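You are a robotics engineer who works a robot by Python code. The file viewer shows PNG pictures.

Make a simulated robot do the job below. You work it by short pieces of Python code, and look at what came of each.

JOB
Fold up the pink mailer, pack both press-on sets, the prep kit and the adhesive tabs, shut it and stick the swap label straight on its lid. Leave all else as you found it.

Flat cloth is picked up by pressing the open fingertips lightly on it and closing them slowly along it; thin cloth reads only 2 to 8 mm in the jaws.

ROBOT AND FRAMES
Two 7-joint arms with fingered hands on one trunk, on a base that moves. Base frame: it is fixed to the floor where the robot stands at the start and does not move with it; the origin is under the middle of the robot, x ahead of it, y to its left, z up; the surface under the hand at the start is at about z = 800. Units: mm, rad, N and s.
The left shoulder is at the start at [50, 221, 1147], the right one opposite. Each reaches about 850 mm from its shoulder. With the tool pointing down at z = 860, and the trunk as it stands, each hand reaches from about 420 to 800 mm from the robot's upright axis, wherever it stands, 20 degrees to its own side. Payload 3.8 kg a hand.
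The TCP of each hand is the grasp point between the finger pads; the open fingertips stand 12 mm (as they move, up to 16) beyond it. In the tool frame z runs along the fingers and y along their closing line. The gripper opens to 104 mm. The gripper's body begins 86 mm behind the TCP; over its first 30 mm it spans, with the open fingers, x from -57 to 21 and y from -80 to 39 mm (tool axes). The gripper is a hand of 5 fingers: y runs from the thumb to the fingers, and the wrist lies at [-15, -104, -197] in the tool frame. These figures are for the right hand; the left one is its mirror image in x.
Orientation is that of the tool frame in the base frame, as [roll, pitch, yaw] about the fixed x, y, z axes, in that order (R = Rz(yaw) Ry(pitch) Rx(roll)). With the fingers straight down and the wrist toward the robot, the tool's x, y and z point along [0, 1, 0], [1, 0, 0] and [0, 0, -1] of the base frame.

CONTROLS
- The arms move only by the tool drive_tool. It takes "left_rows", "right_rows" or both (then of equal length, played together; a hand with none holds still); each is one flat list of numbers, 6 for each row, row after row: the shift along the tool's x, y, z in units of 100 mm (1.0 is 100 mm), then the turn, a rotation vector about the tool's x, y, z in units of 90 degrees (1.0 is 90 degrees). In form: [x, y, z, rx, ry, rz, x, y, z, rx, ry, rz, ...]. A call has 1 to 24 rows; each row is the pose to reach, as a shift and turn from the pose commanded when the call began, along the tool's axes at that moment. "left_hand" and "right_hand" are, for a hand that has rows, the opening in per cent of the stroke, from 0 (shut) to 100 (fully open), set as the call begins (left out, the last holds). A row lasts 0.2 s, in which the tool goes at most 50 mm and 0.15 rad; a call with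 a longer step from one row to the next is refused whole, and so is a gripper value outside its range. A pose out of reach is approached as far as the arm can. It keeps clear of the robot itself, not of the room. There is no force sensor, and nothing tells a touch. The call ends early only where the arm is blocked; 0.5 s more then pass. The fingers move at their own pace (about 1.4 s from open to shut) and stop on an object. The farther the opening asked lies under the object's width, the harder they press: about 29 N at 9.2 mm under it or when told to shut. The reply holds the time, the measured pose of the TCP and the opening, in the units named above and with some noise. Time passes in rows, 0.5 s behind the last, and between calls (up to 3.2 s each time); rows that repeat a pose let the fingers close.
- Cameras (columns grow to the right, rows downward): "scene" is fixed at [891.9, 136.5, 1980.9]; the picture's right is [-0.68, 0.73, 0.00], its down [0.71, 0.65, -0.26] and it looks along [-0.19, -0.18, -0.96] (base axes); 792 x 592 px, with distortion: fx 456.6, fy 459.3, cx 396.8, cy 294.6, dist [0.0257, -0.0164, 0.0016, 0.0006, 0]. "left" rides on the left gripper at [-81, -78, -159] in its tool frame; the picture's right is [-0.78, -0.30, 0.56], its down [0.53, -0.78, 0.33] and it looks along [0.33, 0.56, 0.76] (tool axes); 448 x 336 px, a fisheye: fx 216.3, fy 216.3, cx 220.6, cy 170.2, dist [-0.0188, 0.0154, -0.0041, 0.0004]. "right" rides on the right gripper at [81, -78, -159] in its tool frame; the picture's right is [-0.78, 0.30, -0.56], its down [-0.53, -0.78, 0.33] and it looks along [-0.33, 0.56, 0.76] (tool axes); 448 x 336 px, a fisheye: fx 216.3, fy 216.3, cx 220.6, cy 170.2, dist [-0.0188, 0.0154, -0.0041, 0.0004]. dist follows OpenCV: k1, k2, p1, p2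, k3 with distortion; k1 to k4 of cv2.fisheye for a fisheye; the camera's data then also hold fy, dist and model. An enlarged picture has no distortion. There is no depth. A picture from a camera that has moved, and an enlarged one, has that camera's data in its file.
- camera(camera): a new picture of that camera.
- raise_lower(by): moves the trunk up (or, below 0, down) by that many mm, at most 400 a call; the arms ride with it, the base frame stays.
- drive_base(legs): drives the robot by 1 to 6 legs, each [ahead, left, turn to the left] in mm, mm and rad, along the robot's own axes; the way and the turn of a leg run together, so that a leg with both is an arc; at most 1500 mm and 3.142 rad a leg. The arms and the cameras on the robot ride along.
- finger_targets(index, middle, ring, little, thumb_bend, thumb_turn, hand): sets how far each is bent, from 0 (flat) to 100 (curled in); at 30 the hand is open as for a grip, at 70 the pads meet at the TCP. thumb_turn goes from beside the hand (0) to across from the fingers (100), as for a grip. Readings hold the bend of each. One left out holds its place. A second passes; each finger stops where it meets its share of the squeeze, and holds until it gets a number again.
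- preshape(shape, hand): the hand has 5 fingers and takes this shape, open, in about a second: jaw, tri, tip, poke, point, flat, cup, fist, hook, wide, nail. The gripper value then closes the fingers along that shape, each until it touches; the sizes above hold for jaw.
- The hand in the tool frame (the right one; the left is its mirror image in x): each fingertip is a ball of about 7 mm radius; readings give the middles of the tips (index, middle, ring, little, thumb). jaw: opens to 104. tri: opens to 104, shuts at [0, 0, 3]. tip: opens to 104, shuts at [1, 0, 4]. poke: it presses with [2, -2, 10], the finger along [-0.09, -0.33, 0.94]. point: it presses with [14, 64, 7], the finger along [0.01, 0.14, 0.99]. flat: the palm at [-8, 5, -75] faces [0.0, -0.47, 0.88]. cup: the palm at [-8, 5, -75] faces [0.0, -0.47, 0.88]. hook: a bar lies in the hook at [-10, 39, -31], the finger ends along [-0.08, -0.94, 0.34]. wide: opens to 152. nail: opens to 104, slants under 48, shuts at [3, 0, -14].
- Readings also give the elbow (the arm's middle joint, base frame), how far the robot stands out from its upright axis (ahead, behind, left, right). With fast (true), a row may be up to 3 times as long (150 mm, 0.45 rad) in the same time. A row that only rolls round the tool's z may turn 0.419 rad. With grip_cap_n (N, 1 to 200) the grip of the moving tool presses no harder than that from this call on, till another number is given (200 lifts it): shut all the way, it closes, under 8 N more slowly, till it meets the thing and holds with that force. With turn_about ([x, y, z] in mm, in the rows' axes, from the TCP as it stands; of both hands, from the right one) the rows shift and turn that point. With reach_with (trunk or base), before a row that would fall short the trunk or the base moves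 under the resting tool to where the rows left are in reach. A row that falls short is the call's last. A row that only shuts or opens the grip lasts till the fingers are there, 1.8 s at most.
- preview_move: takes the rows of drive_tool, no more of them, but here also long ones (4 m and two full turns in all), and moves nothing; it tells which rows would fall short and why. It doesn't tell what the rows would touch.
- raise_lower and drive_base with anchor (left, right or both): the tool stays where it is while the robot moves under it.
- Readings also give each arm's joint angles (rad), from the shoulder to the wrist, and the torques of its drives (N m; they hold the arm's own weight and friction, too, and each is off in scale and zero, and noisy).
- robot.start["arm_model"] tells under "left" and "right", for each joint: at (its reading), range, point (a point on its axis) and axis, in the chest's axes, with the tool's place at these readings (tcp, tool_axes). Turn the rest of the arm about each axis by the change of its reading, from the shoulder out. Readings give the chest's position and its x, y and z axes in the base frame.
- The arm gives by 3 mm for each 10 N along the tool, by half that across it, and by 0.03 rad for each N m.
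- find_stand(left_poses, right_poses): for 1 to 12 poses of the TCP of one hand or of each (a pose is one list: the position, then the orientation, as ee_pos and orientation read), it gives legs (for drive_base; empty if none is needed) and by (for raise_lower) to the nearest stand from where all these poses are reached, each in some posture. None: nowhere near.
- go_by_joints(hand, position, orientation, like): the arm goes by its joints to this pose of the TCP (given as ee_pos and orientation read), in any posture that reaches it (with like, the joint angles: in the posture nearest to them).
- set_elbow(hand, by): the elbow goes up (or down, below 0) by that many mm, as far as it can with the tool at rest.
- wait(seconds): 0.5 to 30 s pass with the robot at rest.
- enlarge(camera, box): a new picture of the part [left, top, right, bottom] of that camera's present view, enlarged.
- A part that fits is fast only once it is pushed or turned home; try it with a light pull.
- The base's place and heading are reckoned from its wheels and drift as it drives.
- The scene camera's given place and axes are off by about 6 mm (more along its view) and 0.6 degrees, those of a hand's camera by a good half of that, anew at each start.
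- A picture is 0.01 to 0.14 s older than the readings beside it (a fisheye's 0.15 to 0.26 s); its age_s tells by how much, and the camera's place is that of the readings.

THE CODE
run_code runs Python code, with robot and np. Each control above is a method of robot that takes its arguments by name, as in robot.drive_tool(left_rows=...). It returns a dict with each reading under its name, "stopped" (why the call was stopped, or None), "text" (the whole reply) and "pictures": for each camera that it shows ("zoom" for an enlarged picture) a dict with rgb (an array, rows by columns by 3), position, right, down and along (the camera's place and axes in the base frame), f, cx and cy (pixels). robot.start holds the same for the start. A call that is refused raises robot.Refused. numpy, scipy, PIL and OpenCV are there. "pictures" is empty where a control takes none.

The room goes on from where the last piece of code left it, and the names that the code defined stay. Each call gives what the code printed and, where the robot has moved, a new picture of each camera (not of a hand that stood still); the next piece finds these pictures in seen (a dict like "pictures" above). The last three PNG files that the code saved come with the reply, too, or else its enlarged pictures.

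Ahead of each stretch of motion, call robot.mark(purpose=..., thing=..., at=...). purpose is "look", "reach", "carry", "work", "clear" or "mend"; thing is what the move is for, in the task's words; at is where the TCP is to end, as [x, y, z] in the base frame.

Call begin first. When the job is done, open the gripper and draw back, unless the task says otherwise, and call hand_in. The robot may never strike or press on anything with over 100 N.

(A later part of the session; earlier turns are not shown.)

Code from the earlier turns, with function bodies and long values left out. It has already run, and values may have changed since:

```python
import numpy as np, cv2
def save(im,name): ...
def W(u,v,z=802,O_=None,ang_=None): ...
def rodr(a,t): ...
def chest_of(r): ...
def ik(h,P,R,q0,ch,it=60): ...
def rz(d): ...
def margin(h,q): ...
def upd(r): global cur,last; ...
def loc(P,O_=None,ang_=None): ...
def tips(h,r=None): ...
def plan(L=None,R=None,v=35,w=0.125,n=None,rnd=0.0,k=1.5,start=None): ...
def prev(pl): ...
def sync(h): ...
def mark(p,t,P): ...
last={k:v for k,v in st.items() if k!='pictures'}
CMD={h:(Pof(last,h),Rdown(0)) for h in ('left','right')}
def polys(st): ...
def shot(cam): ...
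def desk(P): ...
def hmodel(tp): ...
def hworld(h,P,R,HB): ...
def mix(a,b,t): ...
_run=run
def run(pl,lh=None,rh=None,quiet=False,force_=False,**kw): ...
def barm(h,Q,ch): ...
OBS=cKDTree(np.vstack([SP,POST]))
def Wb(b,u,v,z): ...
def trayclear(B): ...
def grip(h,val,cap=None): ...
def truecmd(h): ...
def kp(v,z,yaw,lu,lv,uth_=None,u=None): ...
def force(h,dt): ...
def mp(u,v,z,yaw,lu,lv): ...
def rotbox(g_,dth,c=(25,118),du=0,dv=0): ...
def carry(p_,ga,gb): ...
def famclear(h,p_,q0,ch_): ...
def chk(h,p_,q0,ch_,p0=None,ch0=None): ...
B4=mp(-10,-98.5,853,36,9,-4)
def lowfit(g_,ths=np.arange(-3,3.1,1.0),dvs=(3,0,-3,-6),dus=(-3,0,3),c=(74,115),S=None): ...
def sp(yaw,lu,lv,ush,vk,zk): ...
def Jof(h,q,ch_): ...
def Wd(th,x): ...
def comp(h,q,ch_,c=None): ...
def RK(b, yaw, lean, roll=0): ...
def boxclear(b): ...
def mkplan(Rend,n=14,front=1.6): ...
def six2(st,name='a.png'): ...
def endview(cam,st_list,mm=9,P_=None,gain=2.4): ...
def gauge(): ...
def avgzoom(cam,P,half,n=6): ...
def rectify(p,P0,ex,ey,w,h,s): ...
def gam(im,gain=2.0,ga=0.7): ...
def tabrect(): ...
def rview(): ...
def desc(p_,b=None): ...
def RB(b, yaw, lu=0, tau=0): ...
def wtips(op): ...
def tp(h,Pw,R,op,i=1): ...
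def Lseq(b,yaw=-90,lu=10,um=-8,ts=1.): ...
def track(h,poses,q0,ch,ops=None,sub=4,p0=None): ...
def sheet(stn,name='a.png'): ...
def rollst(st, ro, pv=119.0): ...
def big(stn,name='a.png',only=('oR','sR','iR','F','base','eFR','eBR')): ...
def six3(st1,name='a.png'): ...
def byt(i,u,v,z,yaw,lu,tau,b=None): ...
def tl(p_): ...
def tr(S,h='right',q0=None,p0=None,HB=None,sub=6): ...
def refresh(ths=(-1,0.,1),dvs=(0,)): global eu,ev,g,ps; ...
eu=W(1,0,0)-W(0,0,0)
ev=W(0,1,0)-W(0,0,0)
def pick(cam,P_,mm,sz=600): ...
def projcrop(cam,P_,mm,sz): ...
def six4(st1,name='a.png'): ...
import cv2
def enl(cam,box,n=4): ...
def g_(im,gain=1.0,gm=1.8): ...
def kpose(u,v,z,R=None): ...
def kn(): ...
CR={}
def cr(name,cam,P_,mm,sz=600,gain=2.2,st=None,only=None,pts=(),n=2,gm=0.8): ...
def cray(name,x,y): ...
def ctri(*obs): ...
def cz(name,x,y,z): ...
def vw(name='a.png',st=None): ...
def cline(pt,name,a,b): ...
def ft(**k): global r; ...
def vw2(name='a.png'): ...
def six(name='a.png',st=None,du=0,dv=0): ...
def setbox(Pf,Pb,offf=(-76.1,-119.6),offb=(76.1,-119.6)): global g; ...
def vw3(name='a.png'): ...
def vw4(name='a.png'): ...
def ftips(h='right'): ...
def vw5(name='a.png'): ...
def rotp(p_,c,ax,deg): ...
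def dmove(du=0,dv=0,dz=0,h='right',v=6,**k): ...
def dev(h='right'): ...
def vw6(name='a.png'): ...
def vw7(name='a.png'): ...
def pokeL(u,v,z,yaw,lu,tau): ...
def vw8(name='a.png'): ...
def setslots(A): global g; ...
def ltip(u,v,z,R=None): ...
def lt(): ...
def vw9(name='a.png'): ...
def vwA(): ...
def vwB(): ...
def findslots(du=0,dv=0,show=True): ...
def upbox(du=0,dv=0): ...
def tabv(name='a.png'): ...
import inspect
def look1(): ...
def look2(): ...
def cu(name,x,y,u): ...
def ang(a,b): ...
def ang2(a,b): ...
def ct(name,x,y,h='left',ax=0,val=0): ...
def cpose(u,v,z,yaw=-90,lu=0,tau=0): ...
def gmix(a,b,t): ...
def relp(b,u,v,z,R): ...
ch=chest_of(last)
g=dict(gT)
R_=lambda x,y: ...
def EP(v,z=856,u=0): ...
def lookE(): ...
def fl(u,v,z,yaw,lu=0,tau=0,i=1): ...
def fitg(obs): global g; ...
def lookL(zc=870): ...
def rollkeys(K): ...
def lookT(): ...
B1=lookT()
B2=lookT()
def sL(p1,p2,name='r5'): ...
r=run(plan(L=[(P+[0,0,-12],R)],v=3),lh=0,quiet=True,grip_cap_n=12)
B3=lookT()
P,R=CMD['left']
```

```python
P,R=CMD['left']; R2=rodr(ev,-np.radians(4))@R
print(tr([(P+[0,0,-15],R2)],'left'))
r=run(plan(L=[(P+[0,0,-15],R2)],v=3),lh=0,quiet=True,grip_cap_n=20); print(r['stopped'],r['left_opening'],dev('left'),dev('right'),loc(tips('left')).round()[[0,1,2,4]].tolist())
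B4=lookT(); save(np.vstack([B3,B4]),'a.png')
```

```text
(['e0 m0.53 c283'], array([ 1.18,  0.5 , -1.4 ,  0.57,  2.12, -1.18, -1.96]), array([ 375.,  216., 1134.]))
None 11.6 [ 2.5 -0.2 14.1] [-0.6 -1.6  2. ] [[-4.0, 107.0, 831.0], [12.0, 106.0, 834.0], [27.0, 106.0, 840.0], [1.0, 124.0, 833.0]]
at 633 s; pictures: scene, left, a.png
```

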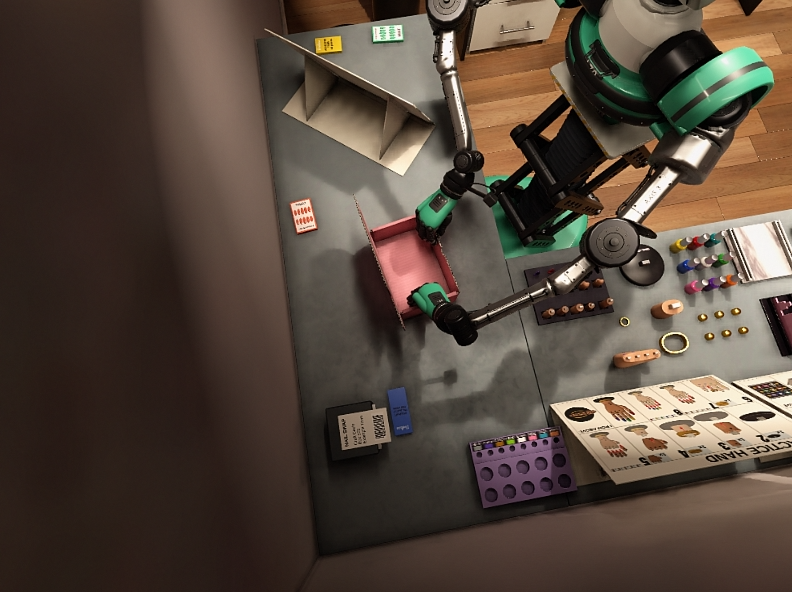

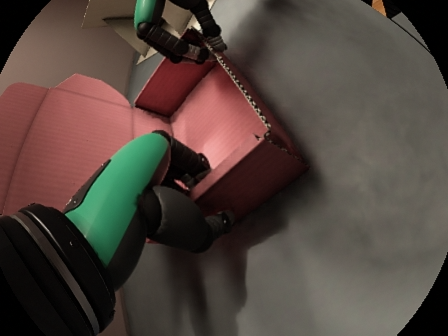

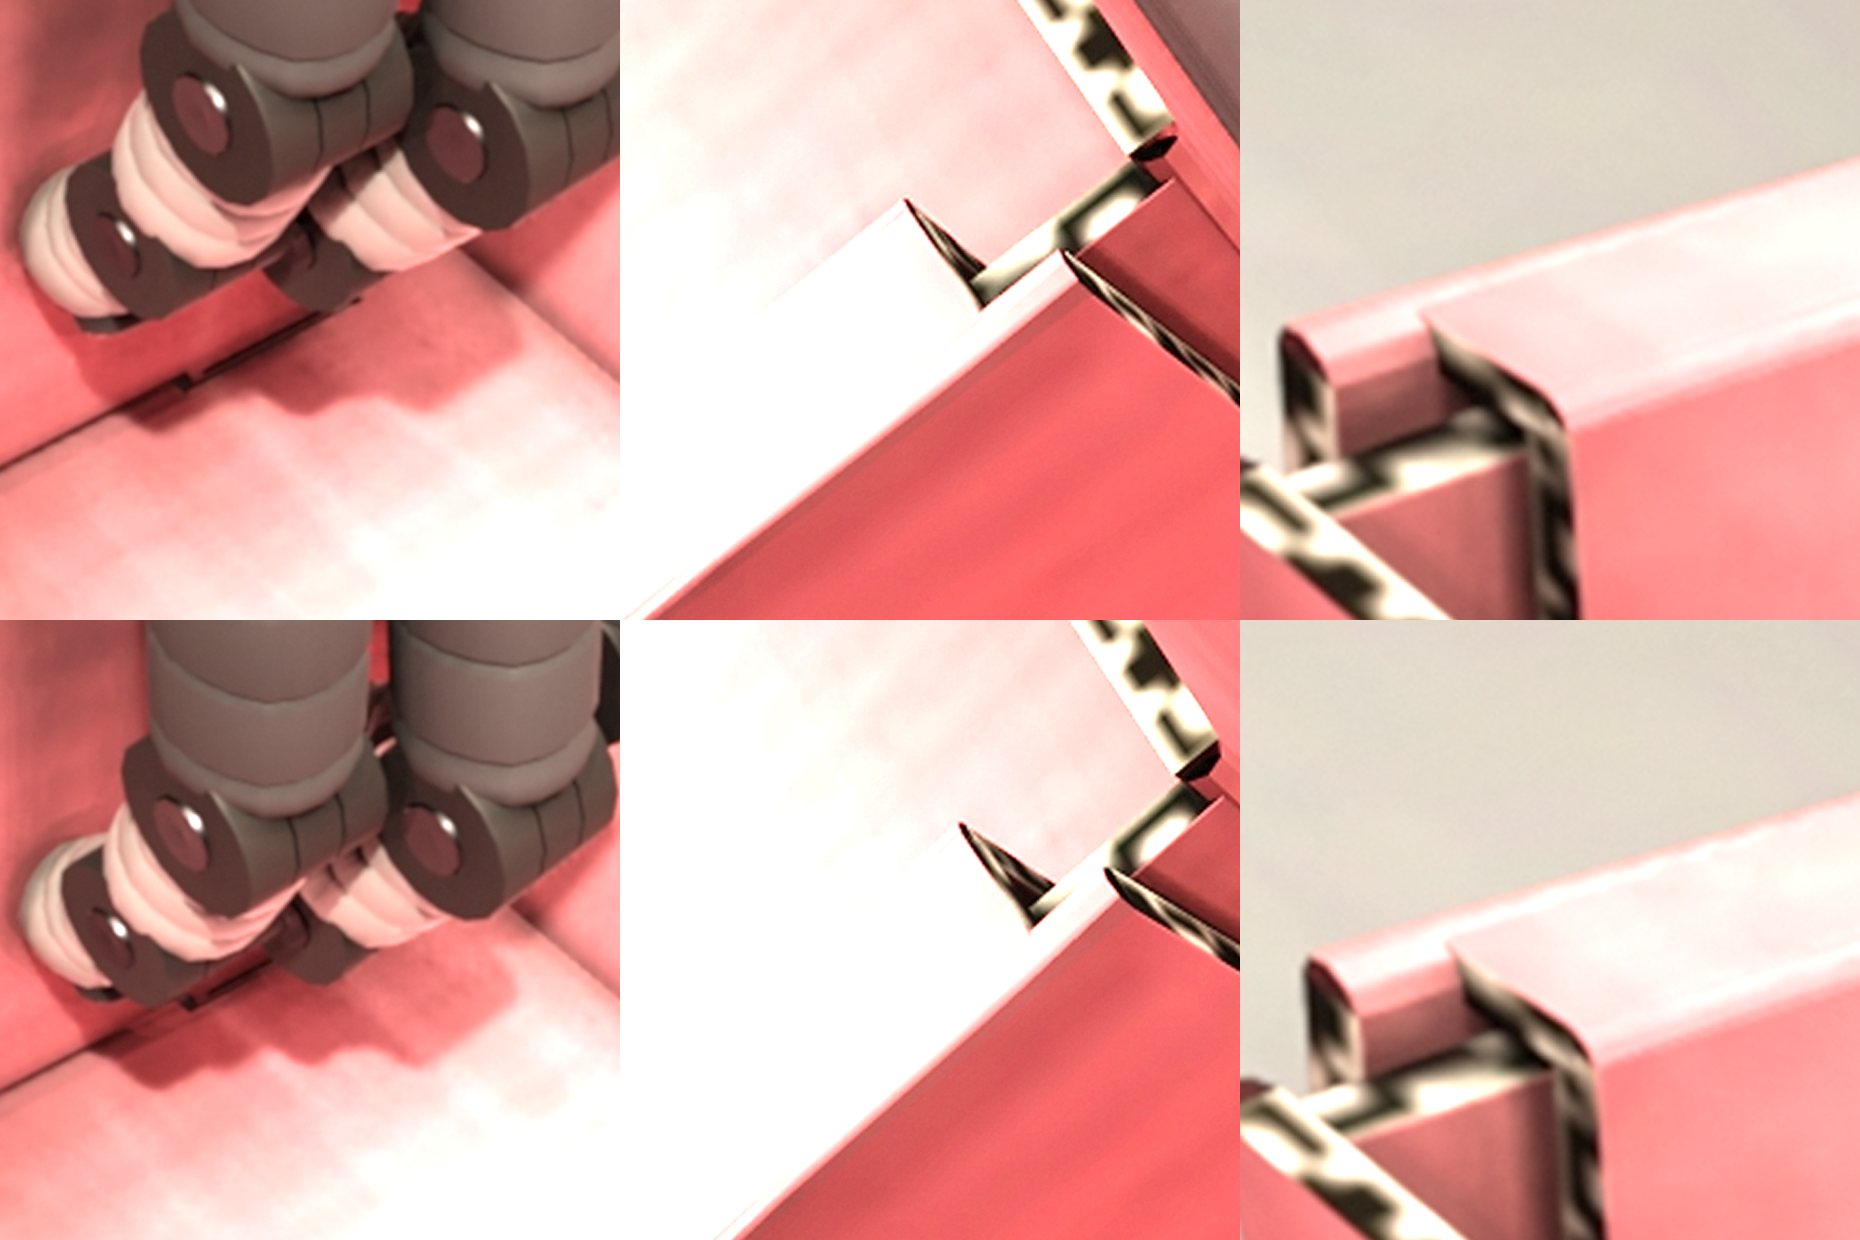

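```python
sL((208,322),(350,427))
P,R=CMD['left']
r=run(plan(L=[(P+[0,0,11],R)],v=4),lh=22/1.52,quiet=True); print(r['stopped'],r['left_opening'],dev('left'),dev('right'),loc(tips('left')).round()[[0,1,2,4]].tolist())
B5=lookT(); save(np.vstack([B4,B5]),'a.png')
```

```text
spine [-71.5 120.9 870.9] [-71.5 113.8 871.7] 84.0 7.1
None 21.2 [1.1 0.  0. ] [-0.9  0.3  2.1] [[-5.0, 103.0, 827.0], [12.0, 101.0, 830.0], [26.0, 100.0, 837.0], [1.0, 131.0, 830.0]]
at 634 s; pictures: scene, left, a.png
```

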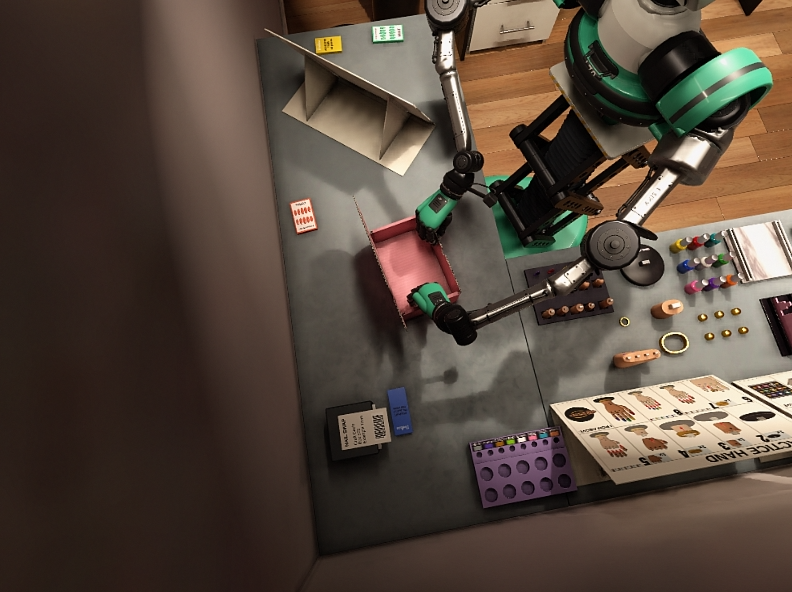

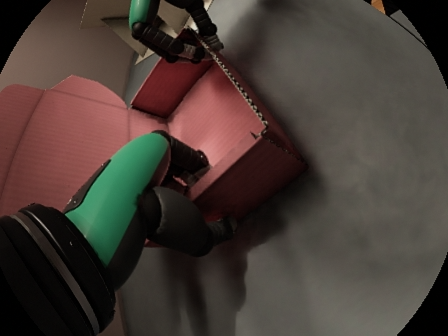

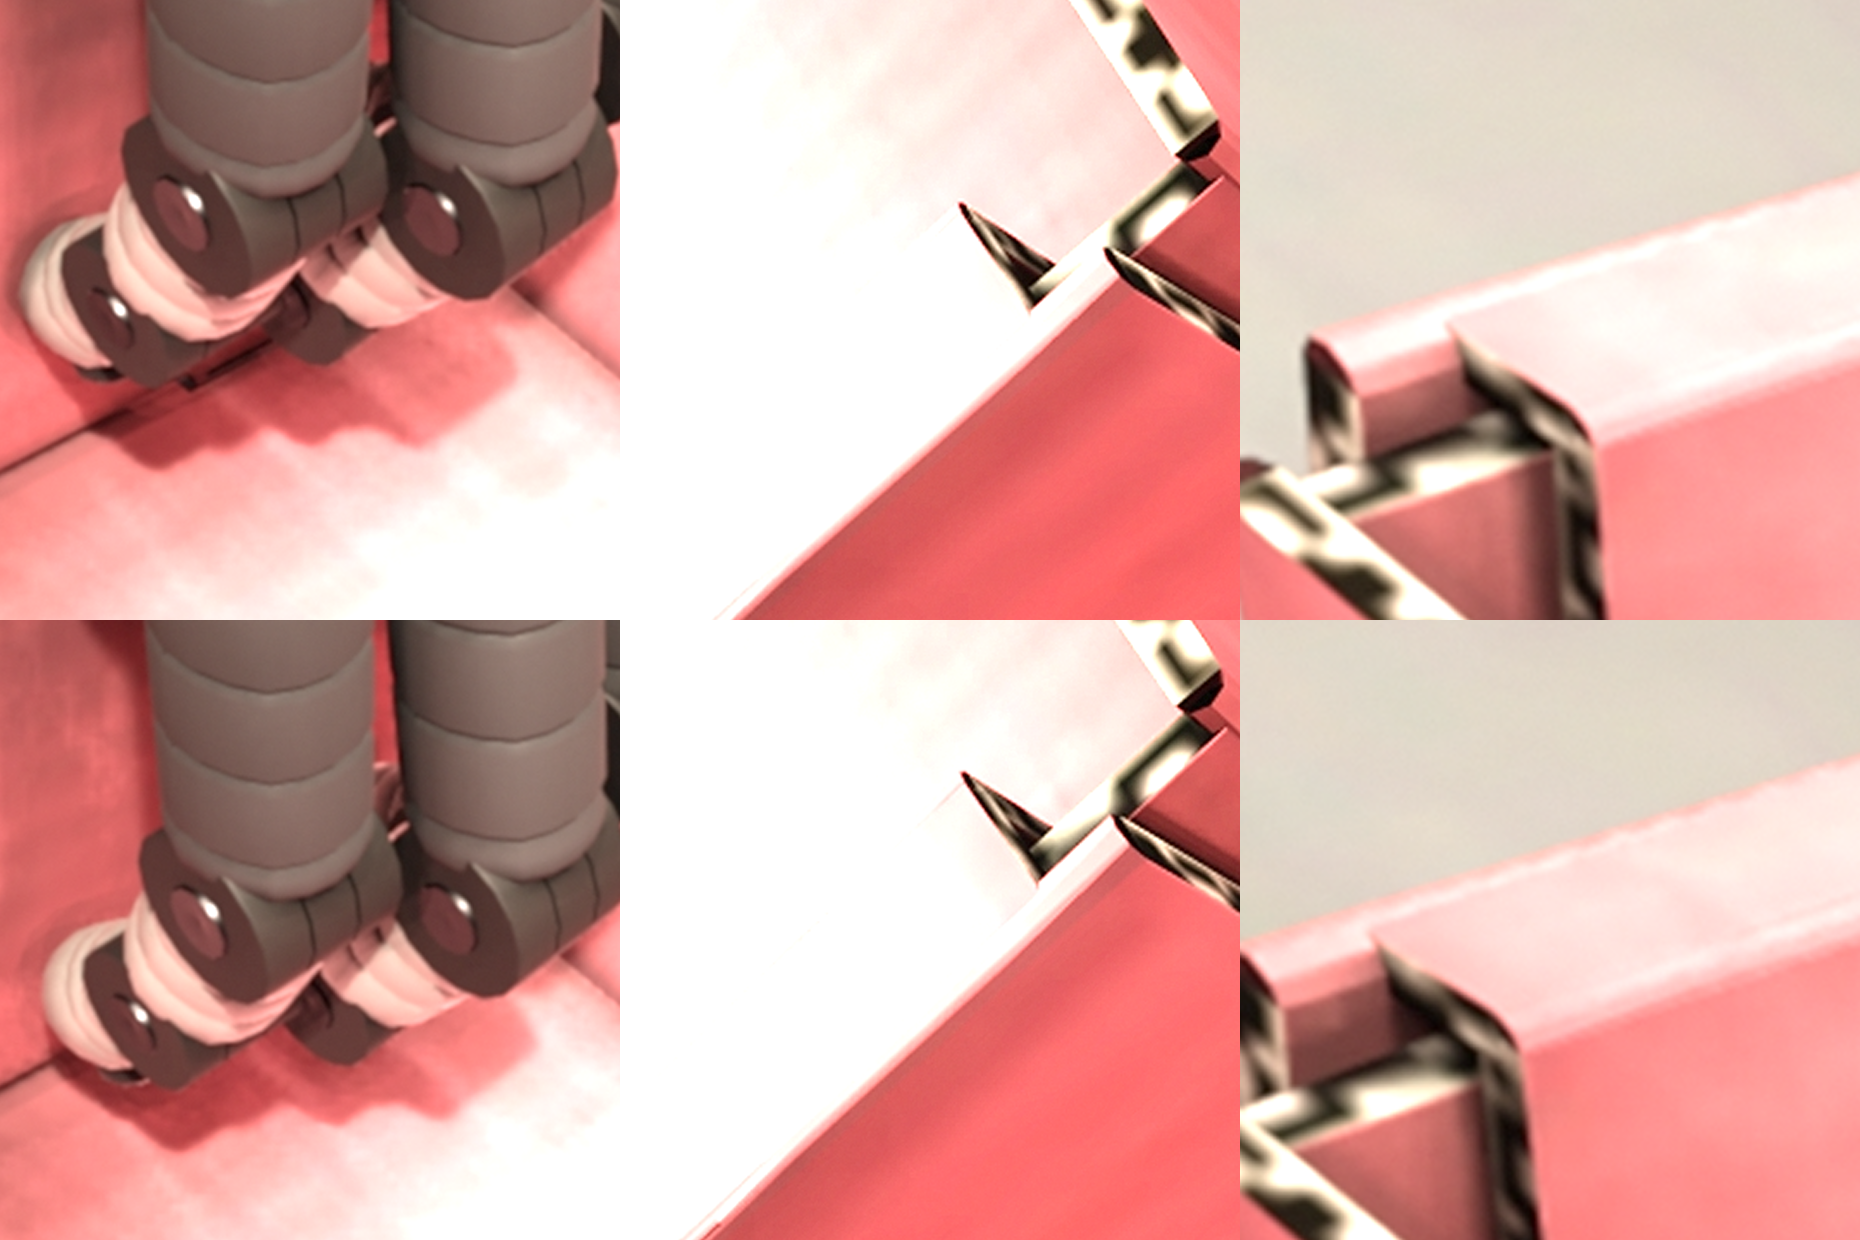

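```python
P,R=CMD['left']
mark('clear','left side wall of the mailer',P+[0,0,85])
r=run(plan(L=[(P+[0,0,6]+1*ev,R),(P+[0,0,45]-8*eu+1*ev,R),(P+[0,0,90]-22*eu+4*ev,R)],v=14),lh=48/1.52,quiet=True); print(r['stopped'],r['left_opening'],dev('left'),dev('right'))
a=cr('r4','right',W(35,110,808),26,sz=620,gain=2.0,n=4)
b=cr('l4','left',W(30,-110,808),45,sz=620,gain=3,n=3)
c=cr('s3','scene',W(0,0,850),175,sz=620,gain=1.8,n=3)
save(np.hstack([a,b,c]),'a.png')
```

```text
None 47.3 [-0.4 -0.4  0. ] [-0.5 -0.5  0.6]
at 636 s; pictures: scene, left, a.png
```

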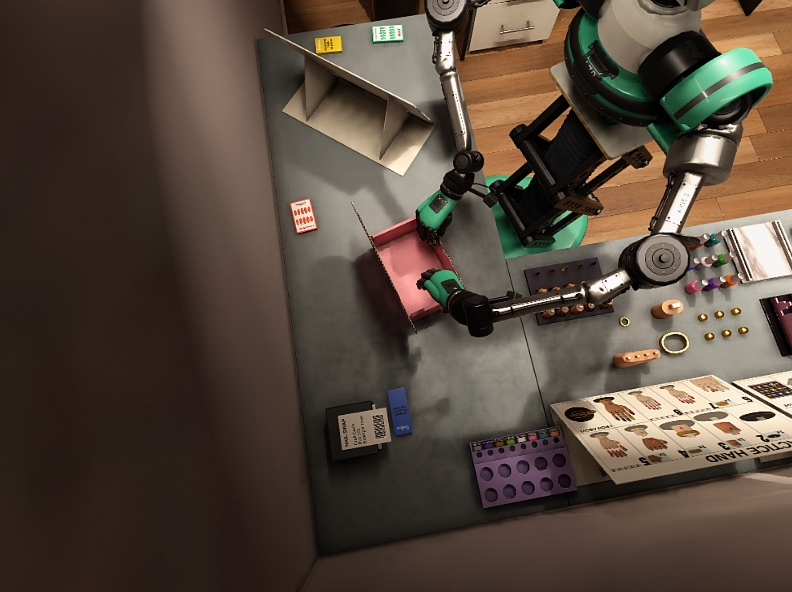

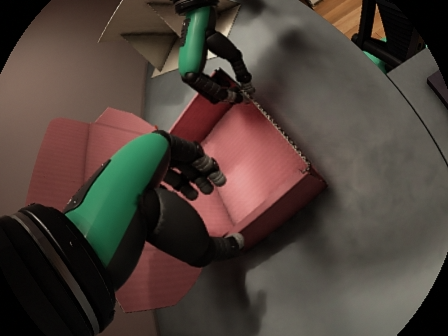

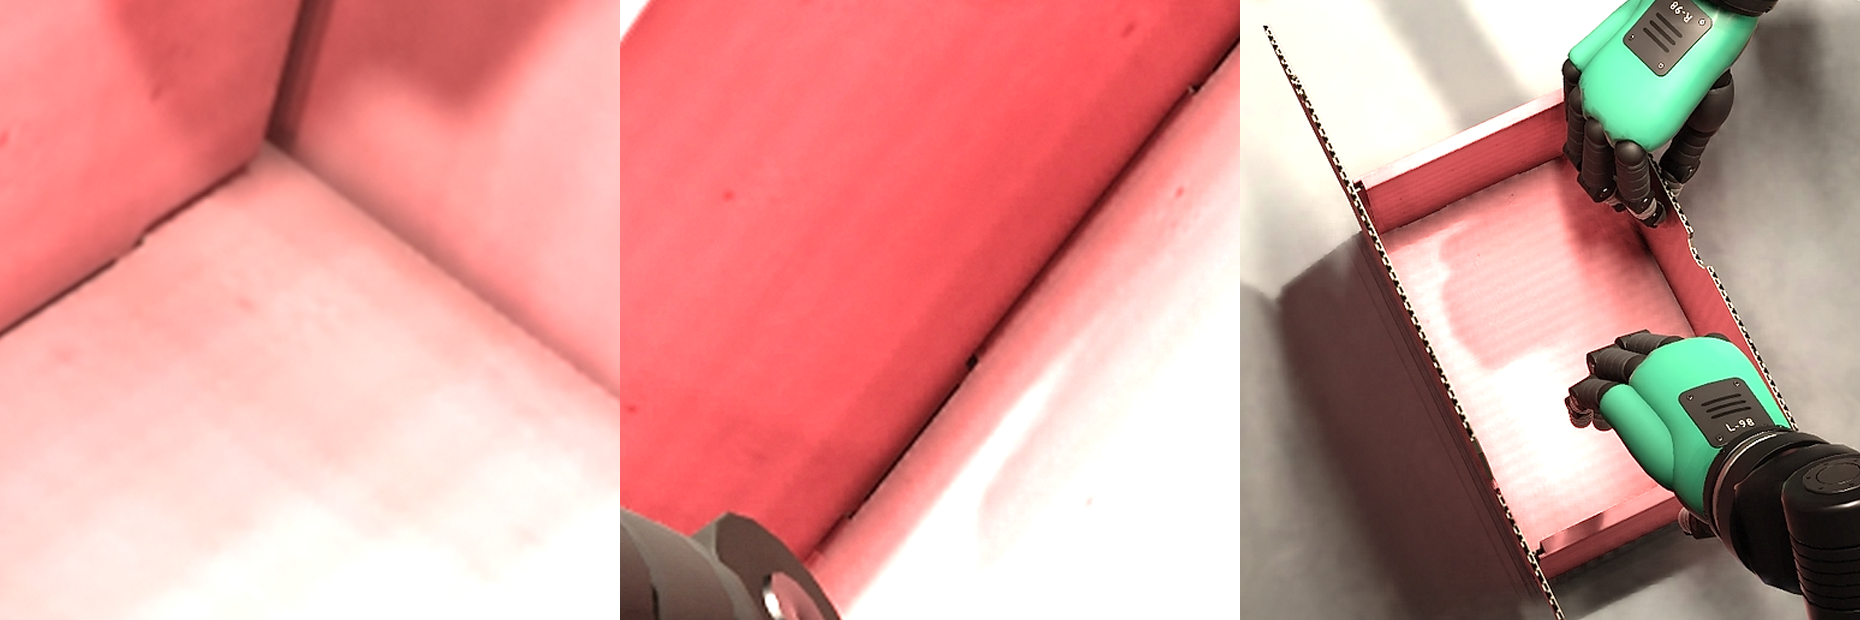

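```python
ims=[cr('i1','scene',np.array([675,-425,815.]),75,sz=460,gain=1.6,n=4),cr('i2','scene',np.array([65,-680,815.]),75,sz=460,gain=1.6,n=4),cr('i3','scene',np.array([215,-785,810.]),75,sz=460,gain=1.6,n=4),cr('i4','scene',np.array([875,130,810.]),75,sz=460,gain=1.8,n=4)]
ps=shot('scene')
save(np.hstack(ims),'a.png'); save(cv2.resize(gam(ps['rgb'][:400,240:792],1.5,0.9),None,fx=2.4,fy=2.4),'b.png')
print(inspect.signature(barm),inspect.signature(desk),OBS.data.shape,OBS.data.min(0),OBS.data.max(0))
```

```text
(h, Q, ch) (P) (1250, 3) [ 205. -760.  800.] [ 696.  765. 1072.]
at 636 s; pictures: a.png, b.png
```

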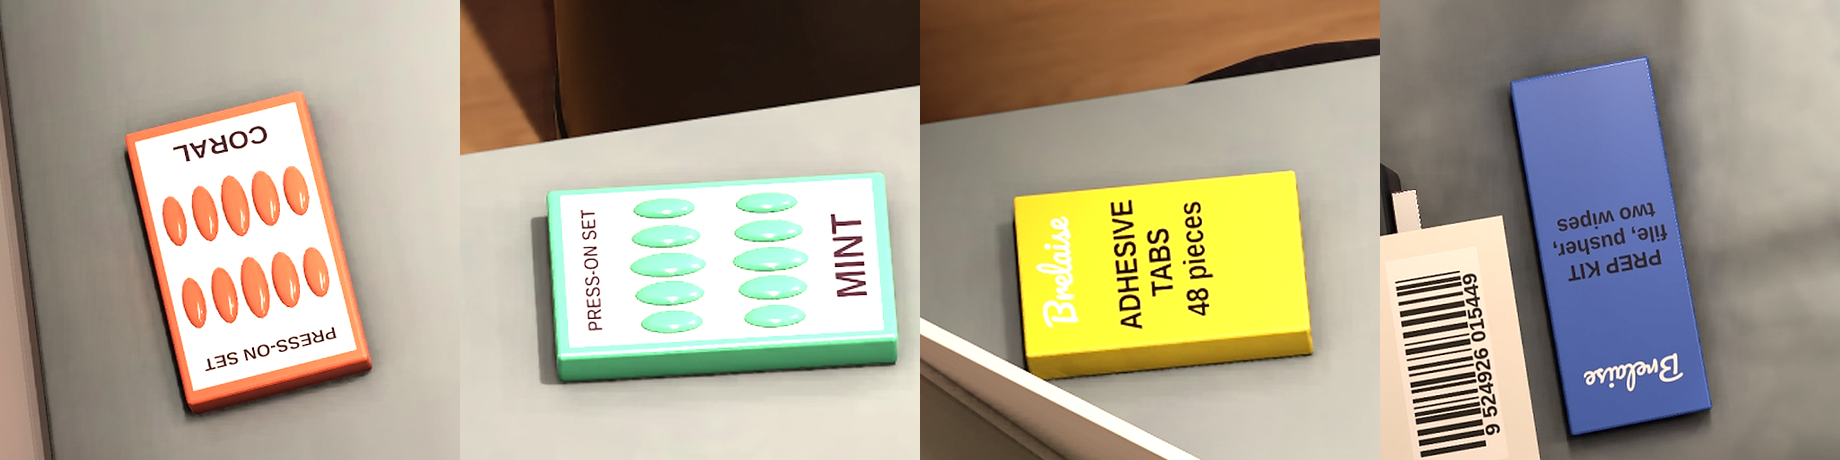

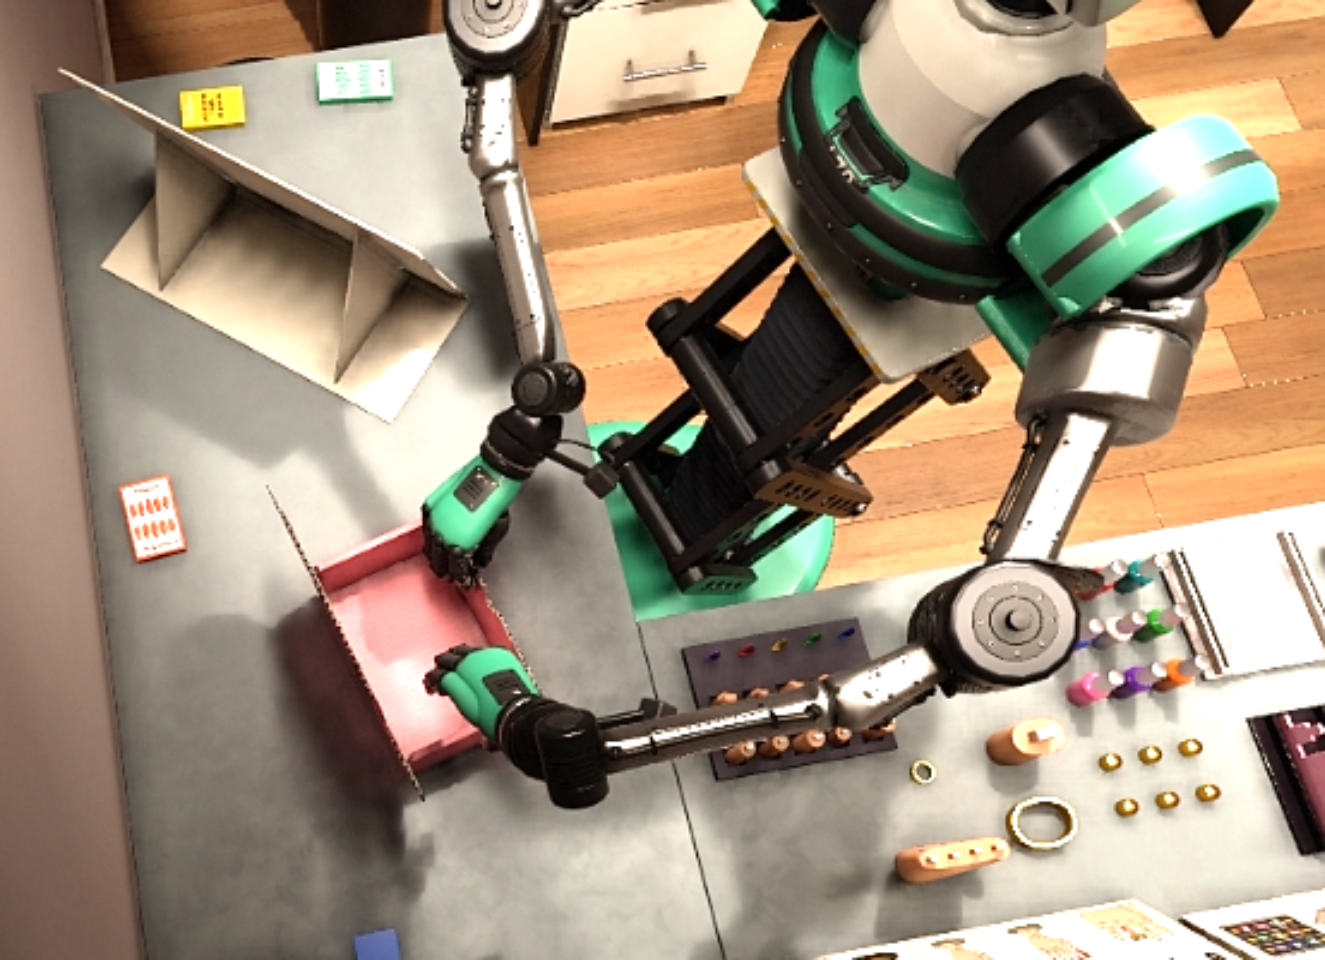

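```python
def hgt(name,top,bot,z0=801.):
    B_=cz(name,*bot,z0); o,d=cray(name,*top); t=((B_[:2]-o[:2])@d[:2])/(d[:2]@d[:2]); return (o+t*d)[2]-z0
def rect(name,pts,z):
    Q=np.array([cz(name,x,y,z) for x,y in pts])[:,:2]; e1=(Q[1]-Q[0]+Q[2]-Q[3])/2; e2=(Q[3]-Q[0]+Q[2]-Q[1])/2
    if np.linalg.norm(e1)<np.linalg.norm(e2): e1,e2=e2,e1
    a1=np.degrees(np.arctan2(e1[1],e1[0]))%180; a2=(np.degrees(np.arctan2(e2[1],e2[0]))+90)%180
    return dict(c=Q.mean(0).round(1),L=round(np.linalg.norm(e1),1),W=round(np.linalg.norm(e2),1),a=round(a1,1),a2=round(a2,1),z=z)
print('h mint',hgt('i2',(897-460,338),(895-460,364)),hgt('i2',(558-460,357),(563-460,382)),'tabs',hgt('i3',(1310-920,328),(1312-920,353)),'coral',hgt('i1',(371,360),(369,373)),hgt('i1',(189,402),(191,414)))
IT=dict(coral=rect('i1',[(126,134),(302,91),(371,360),(189,402)],815),mint=rect('i2',[(548-460,192),(884-460,173),(897-460,338),(558-460,357)],815),
 tabs=rect('i3',[(1015-920,197),(1294-920,170),(1310-920,328),(1026-920,357)],814),kit=rect('i4',[(1511-1380,81),(1647-1380,58),(1711-1380,407),(1572-1380,434)],812))
for k_,v_ in IT.items(): print(k_,v_)
ps=shot('scene')
def sp(x,y,z): 
    CR['full']=(ps,np.array([[1,0,0],[0,1,0.]])); return cz('full',240+x/2.4,y/2.4,z).round()
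print('sign plate',sp(390,422,803),sp(102,266,803),sp(467,300,803),'top',sp(60,68,1072),'drawer',sp(540,135,600),sp(730,100,600))
```

```text
h mint 9.270846668702461 9.002548289943206 tabs 9.07141271299838 coral 8.238812370304913 8.214631289342833
coral {'c': array([ 675.1, -417.3]), 'L': np.float64(95.3), 'W': np.float64(57.3), 'a': np.float64(58.4), 'a2': np.float64(57.4), 'z': 815}
mint {'c': array([  67.6, -665.2]), 'L': np.float64(95.4), 'W': np.float64(57.2), 'a': np.float64(136.7), 'a2': np.float64(136.3), 'z': 815}
tabs {'c': array([ 223.1, -771.6]), 'L': np.float64(79.5), 'W': np.float64(54.8), 'a': np.float64(139.7), 'a2': np.float64(139.0), 'z': 814}
kit {'c': array([878. , 132.7]), 'L': np.float64(109.2), 'W': np.float64(44.1), 'a': np.float64(53.1), 'a2': np.float64(52.7), 'z': 812}
sign plate [ 393. -303.  803.] [ 479. -714.  803.] [ 205. -346.  803.] top [ 442. -720. 1072.] drawer [-205. -539.  600.] [-452. -367.  600.]
at 636 s; pictures: none, as the robot has not moved
```

```python
IT=dict(coral=rect('i1',[(126,134),(302,91),(371,360),(189,402)],811),mint=rect('i2',[(548-460,192),(884-460,173),(897-460,338),(558-460,357)],811),
 tabs=rect('i3',[(1015-920,197),(1294-920,170),(1310-920,328),(1026-920,357)],811),kit=rect('i4',[(1511-1380,81),(1647-1380,58),(1711-1380,407),(1572-1380,434)],811))
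print({k_:v_['c'] for k_,v_ in IT.items()})
a=cr('s3','scene',W(0,0,850),175,sz=900,gain=1.8,n=3); save(a,'a.png')
print(type(ch),[np.shape(x) for x in ch]); print(ch)
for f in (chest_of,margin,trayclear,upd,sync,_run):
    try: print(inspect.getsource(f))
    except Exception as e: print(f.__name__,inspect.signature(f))
B_,rr,pts=barm('right',np.array(last['right_joint angles'])[None],chest_of(last)); print(B_.shape,rr,pts[0].round())
print(robot.start['arm_model']['right'])
```

```text
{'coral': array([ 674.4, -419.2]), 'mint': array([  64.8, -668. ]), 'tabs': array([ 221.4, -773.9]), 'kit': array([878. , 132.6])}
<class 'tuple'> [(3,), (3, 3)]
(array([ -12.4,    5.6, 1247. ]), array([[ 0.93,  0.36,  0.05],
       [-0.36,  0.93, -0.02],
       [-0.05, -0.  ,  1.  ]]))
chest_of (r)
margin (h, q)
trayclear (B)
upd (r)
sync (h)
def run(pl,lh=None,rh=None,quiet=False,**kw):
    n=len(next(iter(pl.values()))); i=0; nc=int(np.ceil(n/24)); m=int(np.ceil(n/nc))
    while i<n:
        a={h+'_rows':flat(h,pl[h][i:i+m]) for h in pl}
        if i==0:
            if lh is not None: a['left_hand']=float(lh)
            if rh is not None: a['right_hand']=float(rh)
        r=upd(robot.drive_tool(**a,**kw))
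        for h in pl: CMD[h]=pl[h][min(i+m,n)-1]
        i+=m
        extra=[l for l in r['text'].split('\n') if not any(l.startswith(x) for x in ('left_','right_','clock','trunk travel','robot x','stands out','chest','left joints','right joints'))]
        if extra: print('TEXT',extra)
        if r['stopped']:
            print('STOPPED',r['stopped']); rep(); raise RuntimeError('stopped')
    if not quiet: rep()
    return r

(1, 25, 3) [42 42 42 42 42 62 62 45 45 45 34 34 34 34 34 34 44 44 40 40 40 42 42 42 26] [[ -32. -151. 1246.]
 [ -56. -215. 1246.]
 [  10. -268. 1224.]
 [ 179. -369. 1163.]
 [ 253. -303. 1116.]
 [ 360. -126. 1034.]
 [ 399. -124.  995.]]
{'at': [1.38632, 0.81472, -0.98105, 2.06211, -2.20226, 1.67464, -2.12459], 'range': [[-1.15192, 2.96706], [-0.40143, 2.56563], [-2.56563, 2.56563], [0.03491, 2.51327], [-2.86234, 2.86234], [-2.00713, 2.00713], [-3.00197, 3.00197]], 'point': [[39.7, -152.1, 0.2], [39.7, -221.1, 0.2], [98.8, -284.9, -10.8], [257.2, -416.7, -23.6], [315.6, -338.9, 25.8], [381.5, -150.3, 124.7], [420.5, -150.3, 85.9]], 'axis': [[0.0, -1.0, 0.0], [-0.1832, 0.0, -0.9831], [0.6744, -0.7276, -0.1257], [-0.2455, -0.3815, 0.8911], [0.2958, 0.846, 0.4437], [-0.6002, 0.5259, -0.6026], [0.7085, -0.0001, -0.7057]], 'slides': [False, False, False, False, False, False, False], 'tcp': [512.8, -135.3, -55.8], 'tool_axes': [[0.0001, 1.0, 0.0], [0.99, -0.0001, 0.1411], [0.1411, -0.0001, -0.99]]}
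at 636 s; pictures: a.png
```

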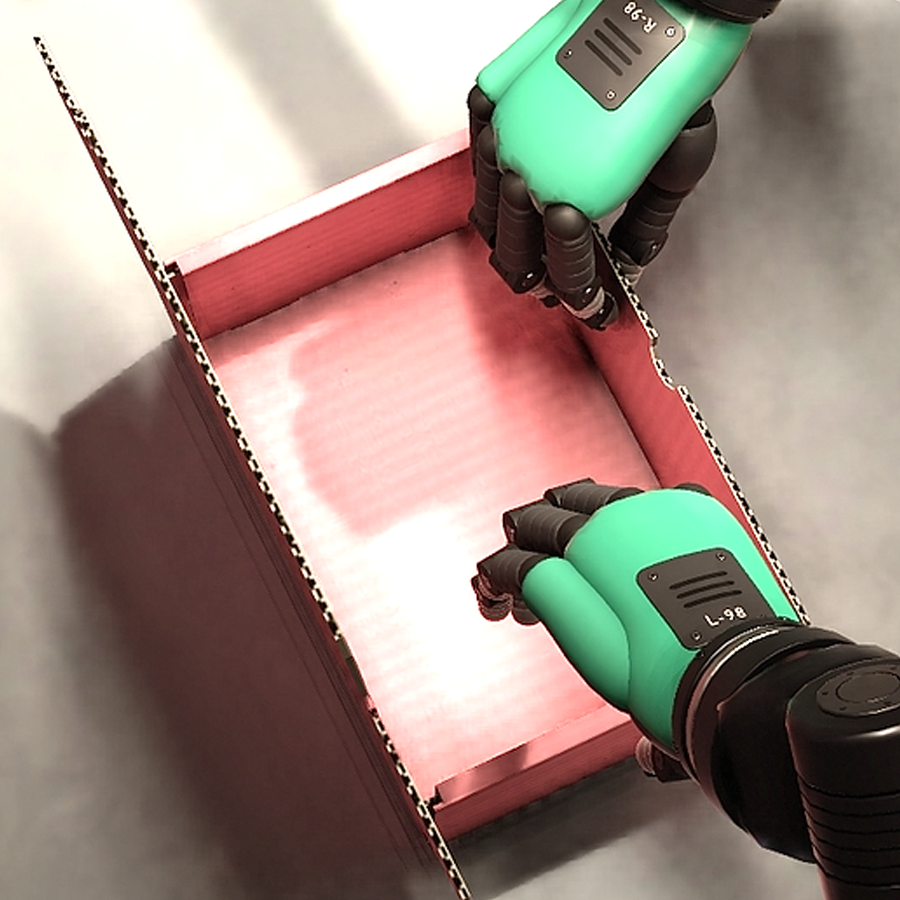

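```python
fitg([((74.5,-119.5),cz('s3',165,262,878)),((74.5,119.5),cz('s3',433,808,878)),((-81.5,-11),cz('s3',655,338,875.5)),((-81.5,11),cz('s3',680,388,875.5))])
g.update(oL=90,sL=83,iL=97,eFL=90,eBL=90,F=84,B=84); print(g)
from scipy.spatial import cKDTree
def fillpoly(Q,step=9):
    c=Q.mean(0); out=[]
    for i in range(len(Q)):
        a,b=Q[i],Q[(i+1)%len(Q)]; n=int(max(np.linalg.norm(a-c),np.linalg.norm(b-c),np.linalg.norm(a-b))/step)+1
        for j in range(n+1):
            for k in range(n+1-j): out.append(c+(a-c)*j/n+(b-c)*k/n)
    return np.unique((np.array(out)/4).round(),axis=0)*4
def boxtree(b):
    Q=polys(b); return cKDTree(np.vstack([fillpoly(v) for k,v in Q.items() if k not in('base',) and k[0] not in 'es']))
print(list(polys(g)))
SUP=[fillpoly(np.array(q,float)) for q in ([(205,-346,803),(393,-303,803),(479,-714,803),(294,-760,803)],[(225,-430,803),(400,-392,803),(325,-408,985)],[(277,-672,803),(452,-634,803),(377,-650,985)])]
DSP=np.array([(989,-13),(914,58),(981,162),(1072,91)],float)
DS=[fillpoly(np.c_[DSP,np.full(4,z)]) for z in (830,875)]+[fillpoly(np.array([(895,105,876),(987,36,876),(1031,98,876),(952,161,876.)]))]
OB2=cKDTree(np.vstack([OBS.data]+SUP)); OBD=cKDTree(np.vstack(DS))
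def chrot(ch,dh,dz=0):
    Rm=rz(np.degrees(dh)); return (Rm@ch[0]+[0,0,dz],Rm@ch[1])
def chk(h,S,q0=None,p0=None,ch_=None,op=60,BT=None,sub=5,item=None,show=True):
    ch_=ch_ or chest_of(last); q=np.array(last[h+'_joint angles'] if q0 is None else q0,float); pv=p0 or CMD[h]; BT=BT or BOXT; out=[]
    HB=hmodel(wtips(op)); 
    if item is not None: HB=np.vstack([HB,item])
    for p_ in S:
        m=[999,999,999,999,999]; em=0; mg=9
        for t in np.arange(1,sub+1)/sub:
            pp_=mix(pv,p_,t); q,e=ik(h,*pp_,q,ch_); em=max(em,e*300); mg=min(mg,margin(h,q))
            B,rr,pts=barm(h,q[None],ch_); H=hworld(h,*pp_,HB); A=np.c_[B[0],rr]
            c=lambda T,X:(T.query(X[:,:3])[0]-X[:,3]).min()
            m=np.minimum(m,[c(OB2,A),c(OB2,H),c(BT,A),c(BT,H),min(c(OBD,H),c(OBD,A))])
        pv=p_; out.append('e%.0f m%.2f sign%.0f/%.0f box%.0f/%.0f d%.0f'%(em,mg,*m))
    if show: print(h,'\n  '.join(out),q.round(2),'elbow',pts[0,3].round())
    return q
BOXT=boxtree(g)
def rotpose(p_,dh): Rm=rz(np.degrees(dh)); return (Rm@p_[0],Rm@p_[1])
def Ra(yaw,lu=0,tau=0): return rz(yaw)@RB(dict(th=0),0,lu,tau)
ch=chest_of(last); c0=IT['coral']['c']
up=(CMD['right'][0]+[0,0,120],CMD['right'][1]); qup=chk('right',[up],op=40)
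for dh in (0.45,0.7,0.9):
    print('dh',dh); chk('right',[(np.array([560,-300,1000.]),Ra(-20,10)),(np.r_[c0,950],Ra(-32,5)),(np.r_[c0,813],Ra(-32,0))],q0=qup,p0=rotpose(up,dh),ch_=chrot(ch,dh,45),op=80)
```

```text
dth 5.88 moved [-5. 11.] res [0.8 0.8 0.7 0.1]
{'x': np.float64(584.2526976353274), 'y': np.float64(-80.32374561327876), 'z': 803.0, 'th': np.float64(-21.97191882430936), 'F': 84, 'eFL': 90, 'eFR': 90, 'B': 84, 'eBL': 90, 'oL': 90, 'rL': 3, 'eBR': 90, 'lid': -2, 'oR': 90, 'dL': 0.6678078301980896, 'sR': 80, 'iR': 100, 'sL': 83, 'iL': 97}
['base', 'F', 'B', 'lid', 'T', 'eFL', 'eBL', 'oL', 'sL', 'iL', 'dL', 'eFR', 'eBR', 'oR', 'sR', 'iR', 'dR']
right e0 m0.22 sign63/112 box42/16 d408 [ 1.58  0.37 -1.79  1.78 -2.43  1.01 -1.54] elbow [ 178. -390. 1226.]
dh 0.45
right e0 m0.29 sign69/79 box73/27 d359
  e0 m0.35 sign75/86 box57/54 d479
  e5 m0.23 sign9/137 box16/19 d431 [ 1.17  0.46 -1.93  0.27 -1.62  0.49 -2.36] elbow [ 293. -303. 1163.]
dh 0.7
right e0 m0.20 sign69/79 box80/30 d376
  e0 m0.27 sign75/86 box57/54 d479
  e0 m0.45 sign51/137 box18/19 d430 [ 1.3   1.02 -2.11  0.89 -2.05  0.47 -1.73] elbow [ 324. -371. 1220.]
dh 0.9
right e0 m0.09 sign70/79 box80/30 d399
  e0 m0.23 sign75/86 box57/54 d479
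  e0 m0.26 sign77/137 box18/19 d430 [ 1.38  1.31 -2.3   1.09 -2.2   0.41 -1.48] elbow [ 351. -371. 1248.]
at 636 s; pictures: none, as the robot has not moved
```

```python
g0=dict(g); gT=dict(g,x=572.,y=-15.); G1=CMD['right']
PLp=(np.array([480,235,1000.]),Ra(-25,5))
BOXT=boxtree(gT)
S=[carry((G1[0]+[0,0,3],G1[1]),g0,gmix(g0,gT,t)) for t in (0.5,1)]
SL=[(CMD['left'][0]+[-25,70,50],mix(CMD['left'],PLp,0.4)[1]),PLp]
chk('left',SL,op=48); chk('right',S,op=5)
mark('carry','pink mailer',S[-1][0])
r=run(plan(L=SL,R=S,v=18,w=0.11),quiet=True); print(dev('left'),dev('right'))
P,R=CMD['right']; mark('clear','pink mailer',P+[0,0,110])
r=grip('right',45)
r=run(plan(R=[(P+[0,0,60]-3*eu,R),(P+[0,0,115]-15*eu,R)],v=30),quiet=True)
a=cr('s3','scene',Wb(gT,0,0,850),175,sz=900,gain=1.8,n=3); save(a,'a.png')
```

```text
left e0 m0.80 sign270/284 box41/25 d271
  e0 m0.17 sign266/239 box117/91 d295 [ 1.3   1.99 -1.52  2.34  1.15 -0.62  0.5 ] elbow [ 122.  489. 1276.]
right e0 m0.16 sign60/124 box16/-8 d410
  e0 m0.15 sign63/155 box18/-6 d406 [ 1.33  0.15 -1.88  1.57 -2.71  0.99 -1.37] elbow [ 197. -329. 1152.]
[-0.7 -0.4 -2.1] [-1.1 -0.3 -0.9]
right opening 45.3 None
at 644 s; pictures: scene, right, left, a.png
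```

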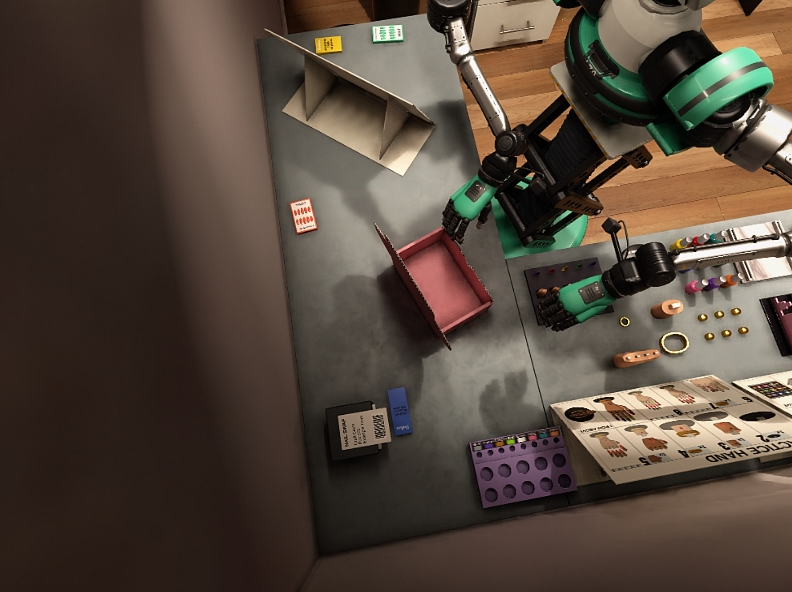

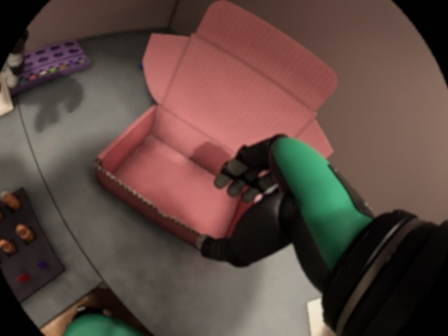

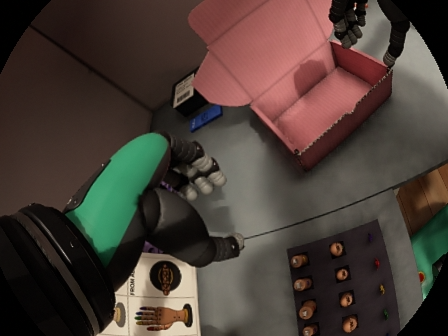

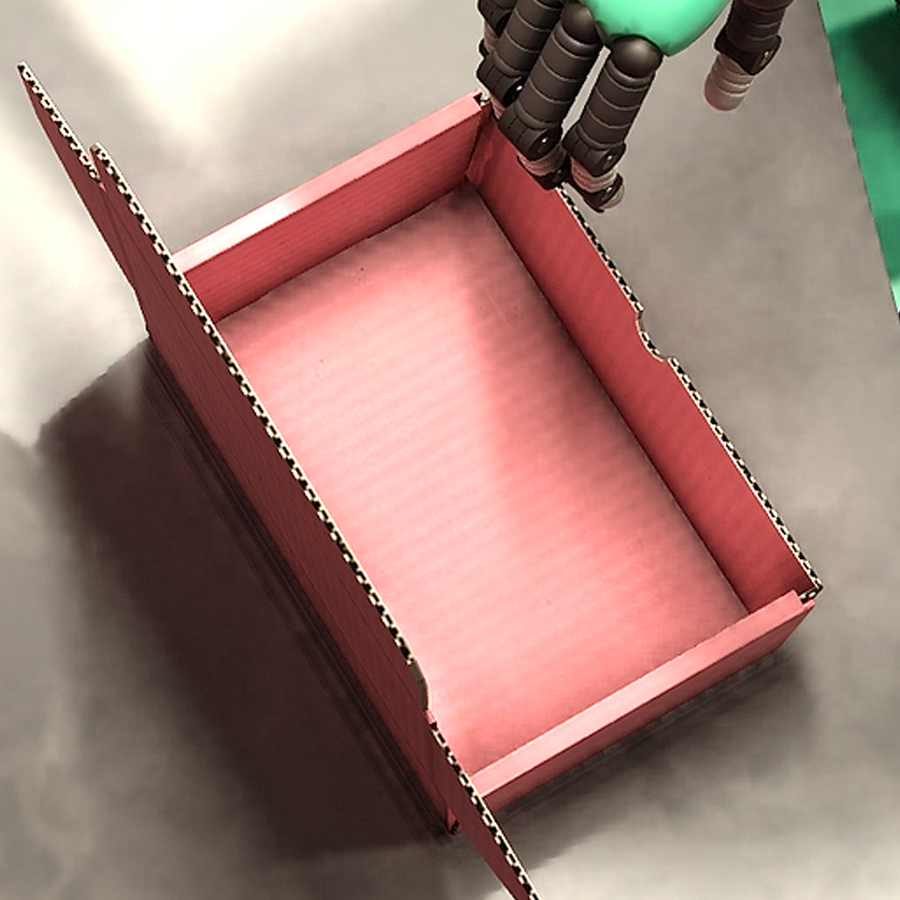

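```python
fitg([((-74.5,-119.5),cz('s3',478,92,878)),((-74.5,119.5),cz('s3',815,603,878)),((-82,-11),cz('s3',640,313,875.5)),((-82,11),cz('s3',672,358,875.5)),((-73.3,-111),cz('s3',468,182,804))])
BOXT=boxtree(g); print(g['x'],g['y'],g['th'])
mark('reach','coral press-on set',np.r_[c0,813])
r=upd(robot.drive_base(legs=[[0,0,0.68]],anchor='both')); print(r['stopped'],r['robot x, y, heading'],dev('left'),dev('right'))
r=upd(robot.raise_lower(by=40,anchor='both')); print(r['stopped'],r['trunk travel left (down, up)'],dev('left'),dev('right'))
print(r['right_joint angles'],r['right_elbow'],r['left_joint angles'],r['left_elbow'],r['chest position'])
CMD['right']=truecmd('right'); CMD['left']=truecmd('left')
ch=chest_of(last)
SC=[(np.array([520,-230,1010.]),Ra(-22,8)),(np.array([640,-400,960.]),Ra(-30,5)),(np.r_[c0,880],Ra(-32,2)),(np.r_[c0,813],Ra(-32,0))]
chk('right',SC,op=80); prev(plan(R=SC,v=40))
```

```text
dth 5.00 moved [-40.8  61.9] res [0.6 0.6 0.9 0.3 0.1]
569.5464793073843 -7.6783847470910525 -16.97140651539298
None [0.2, 1.6, 0.305] [ 2.1 -1.7 -1.4] [ 1.  -2.6 -0.2]
None [-358.0, 98.0] [ 2.1 -1.8 -1.9] [ 0.1 -1.6 -1.1]
[1.429, 0.998, -1.868, 2.251, -2.723, 1.372, -1.077] [323.5, -370.3, 1249.0] [1.36, 0.812, -1.559, 1.735, 1.19, -0.726, 0.281] [97.0, 464.2, 1234.2] [-20.7, -6.1, 1288.2]
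right 30 res 0.9 dP [ 0.4 -2.4  0.2] dR [ 0.   0.  -0.5] meas-cmd [-0.4  0.8 -1.3]
left 30 res 1.0 dP [ 1.4 -2.  -0.3] dR [ 0.2 -0.  -0.1] meas-cmd [ 0.7  0.2 -1.6]
right e0 m0.17 sign104/107 box109/51 d414
  e0 m0.30 sign84/89 box104/74 d473
  e0 m0.52 sign75/119 box91/92 d450
  e0 m0.60 sign38/140 box82/83 d430 [ 1.21  0.97 -1.96  0.83 -2.04  0.5  -1.84] elbow [ 313. -369. 1205.]
PREVIEW every row is in reach
right fingertips at the last pose, as now bent (base frame): [[702.0, -430.0, 808.0], [694.0, -444.0, 808.0], [686.0, -459.0, 811.0], [680.0, -473.0, 824.0], [648.0, -402.0, 809.0]]
at 651 s; pictures: scene
```

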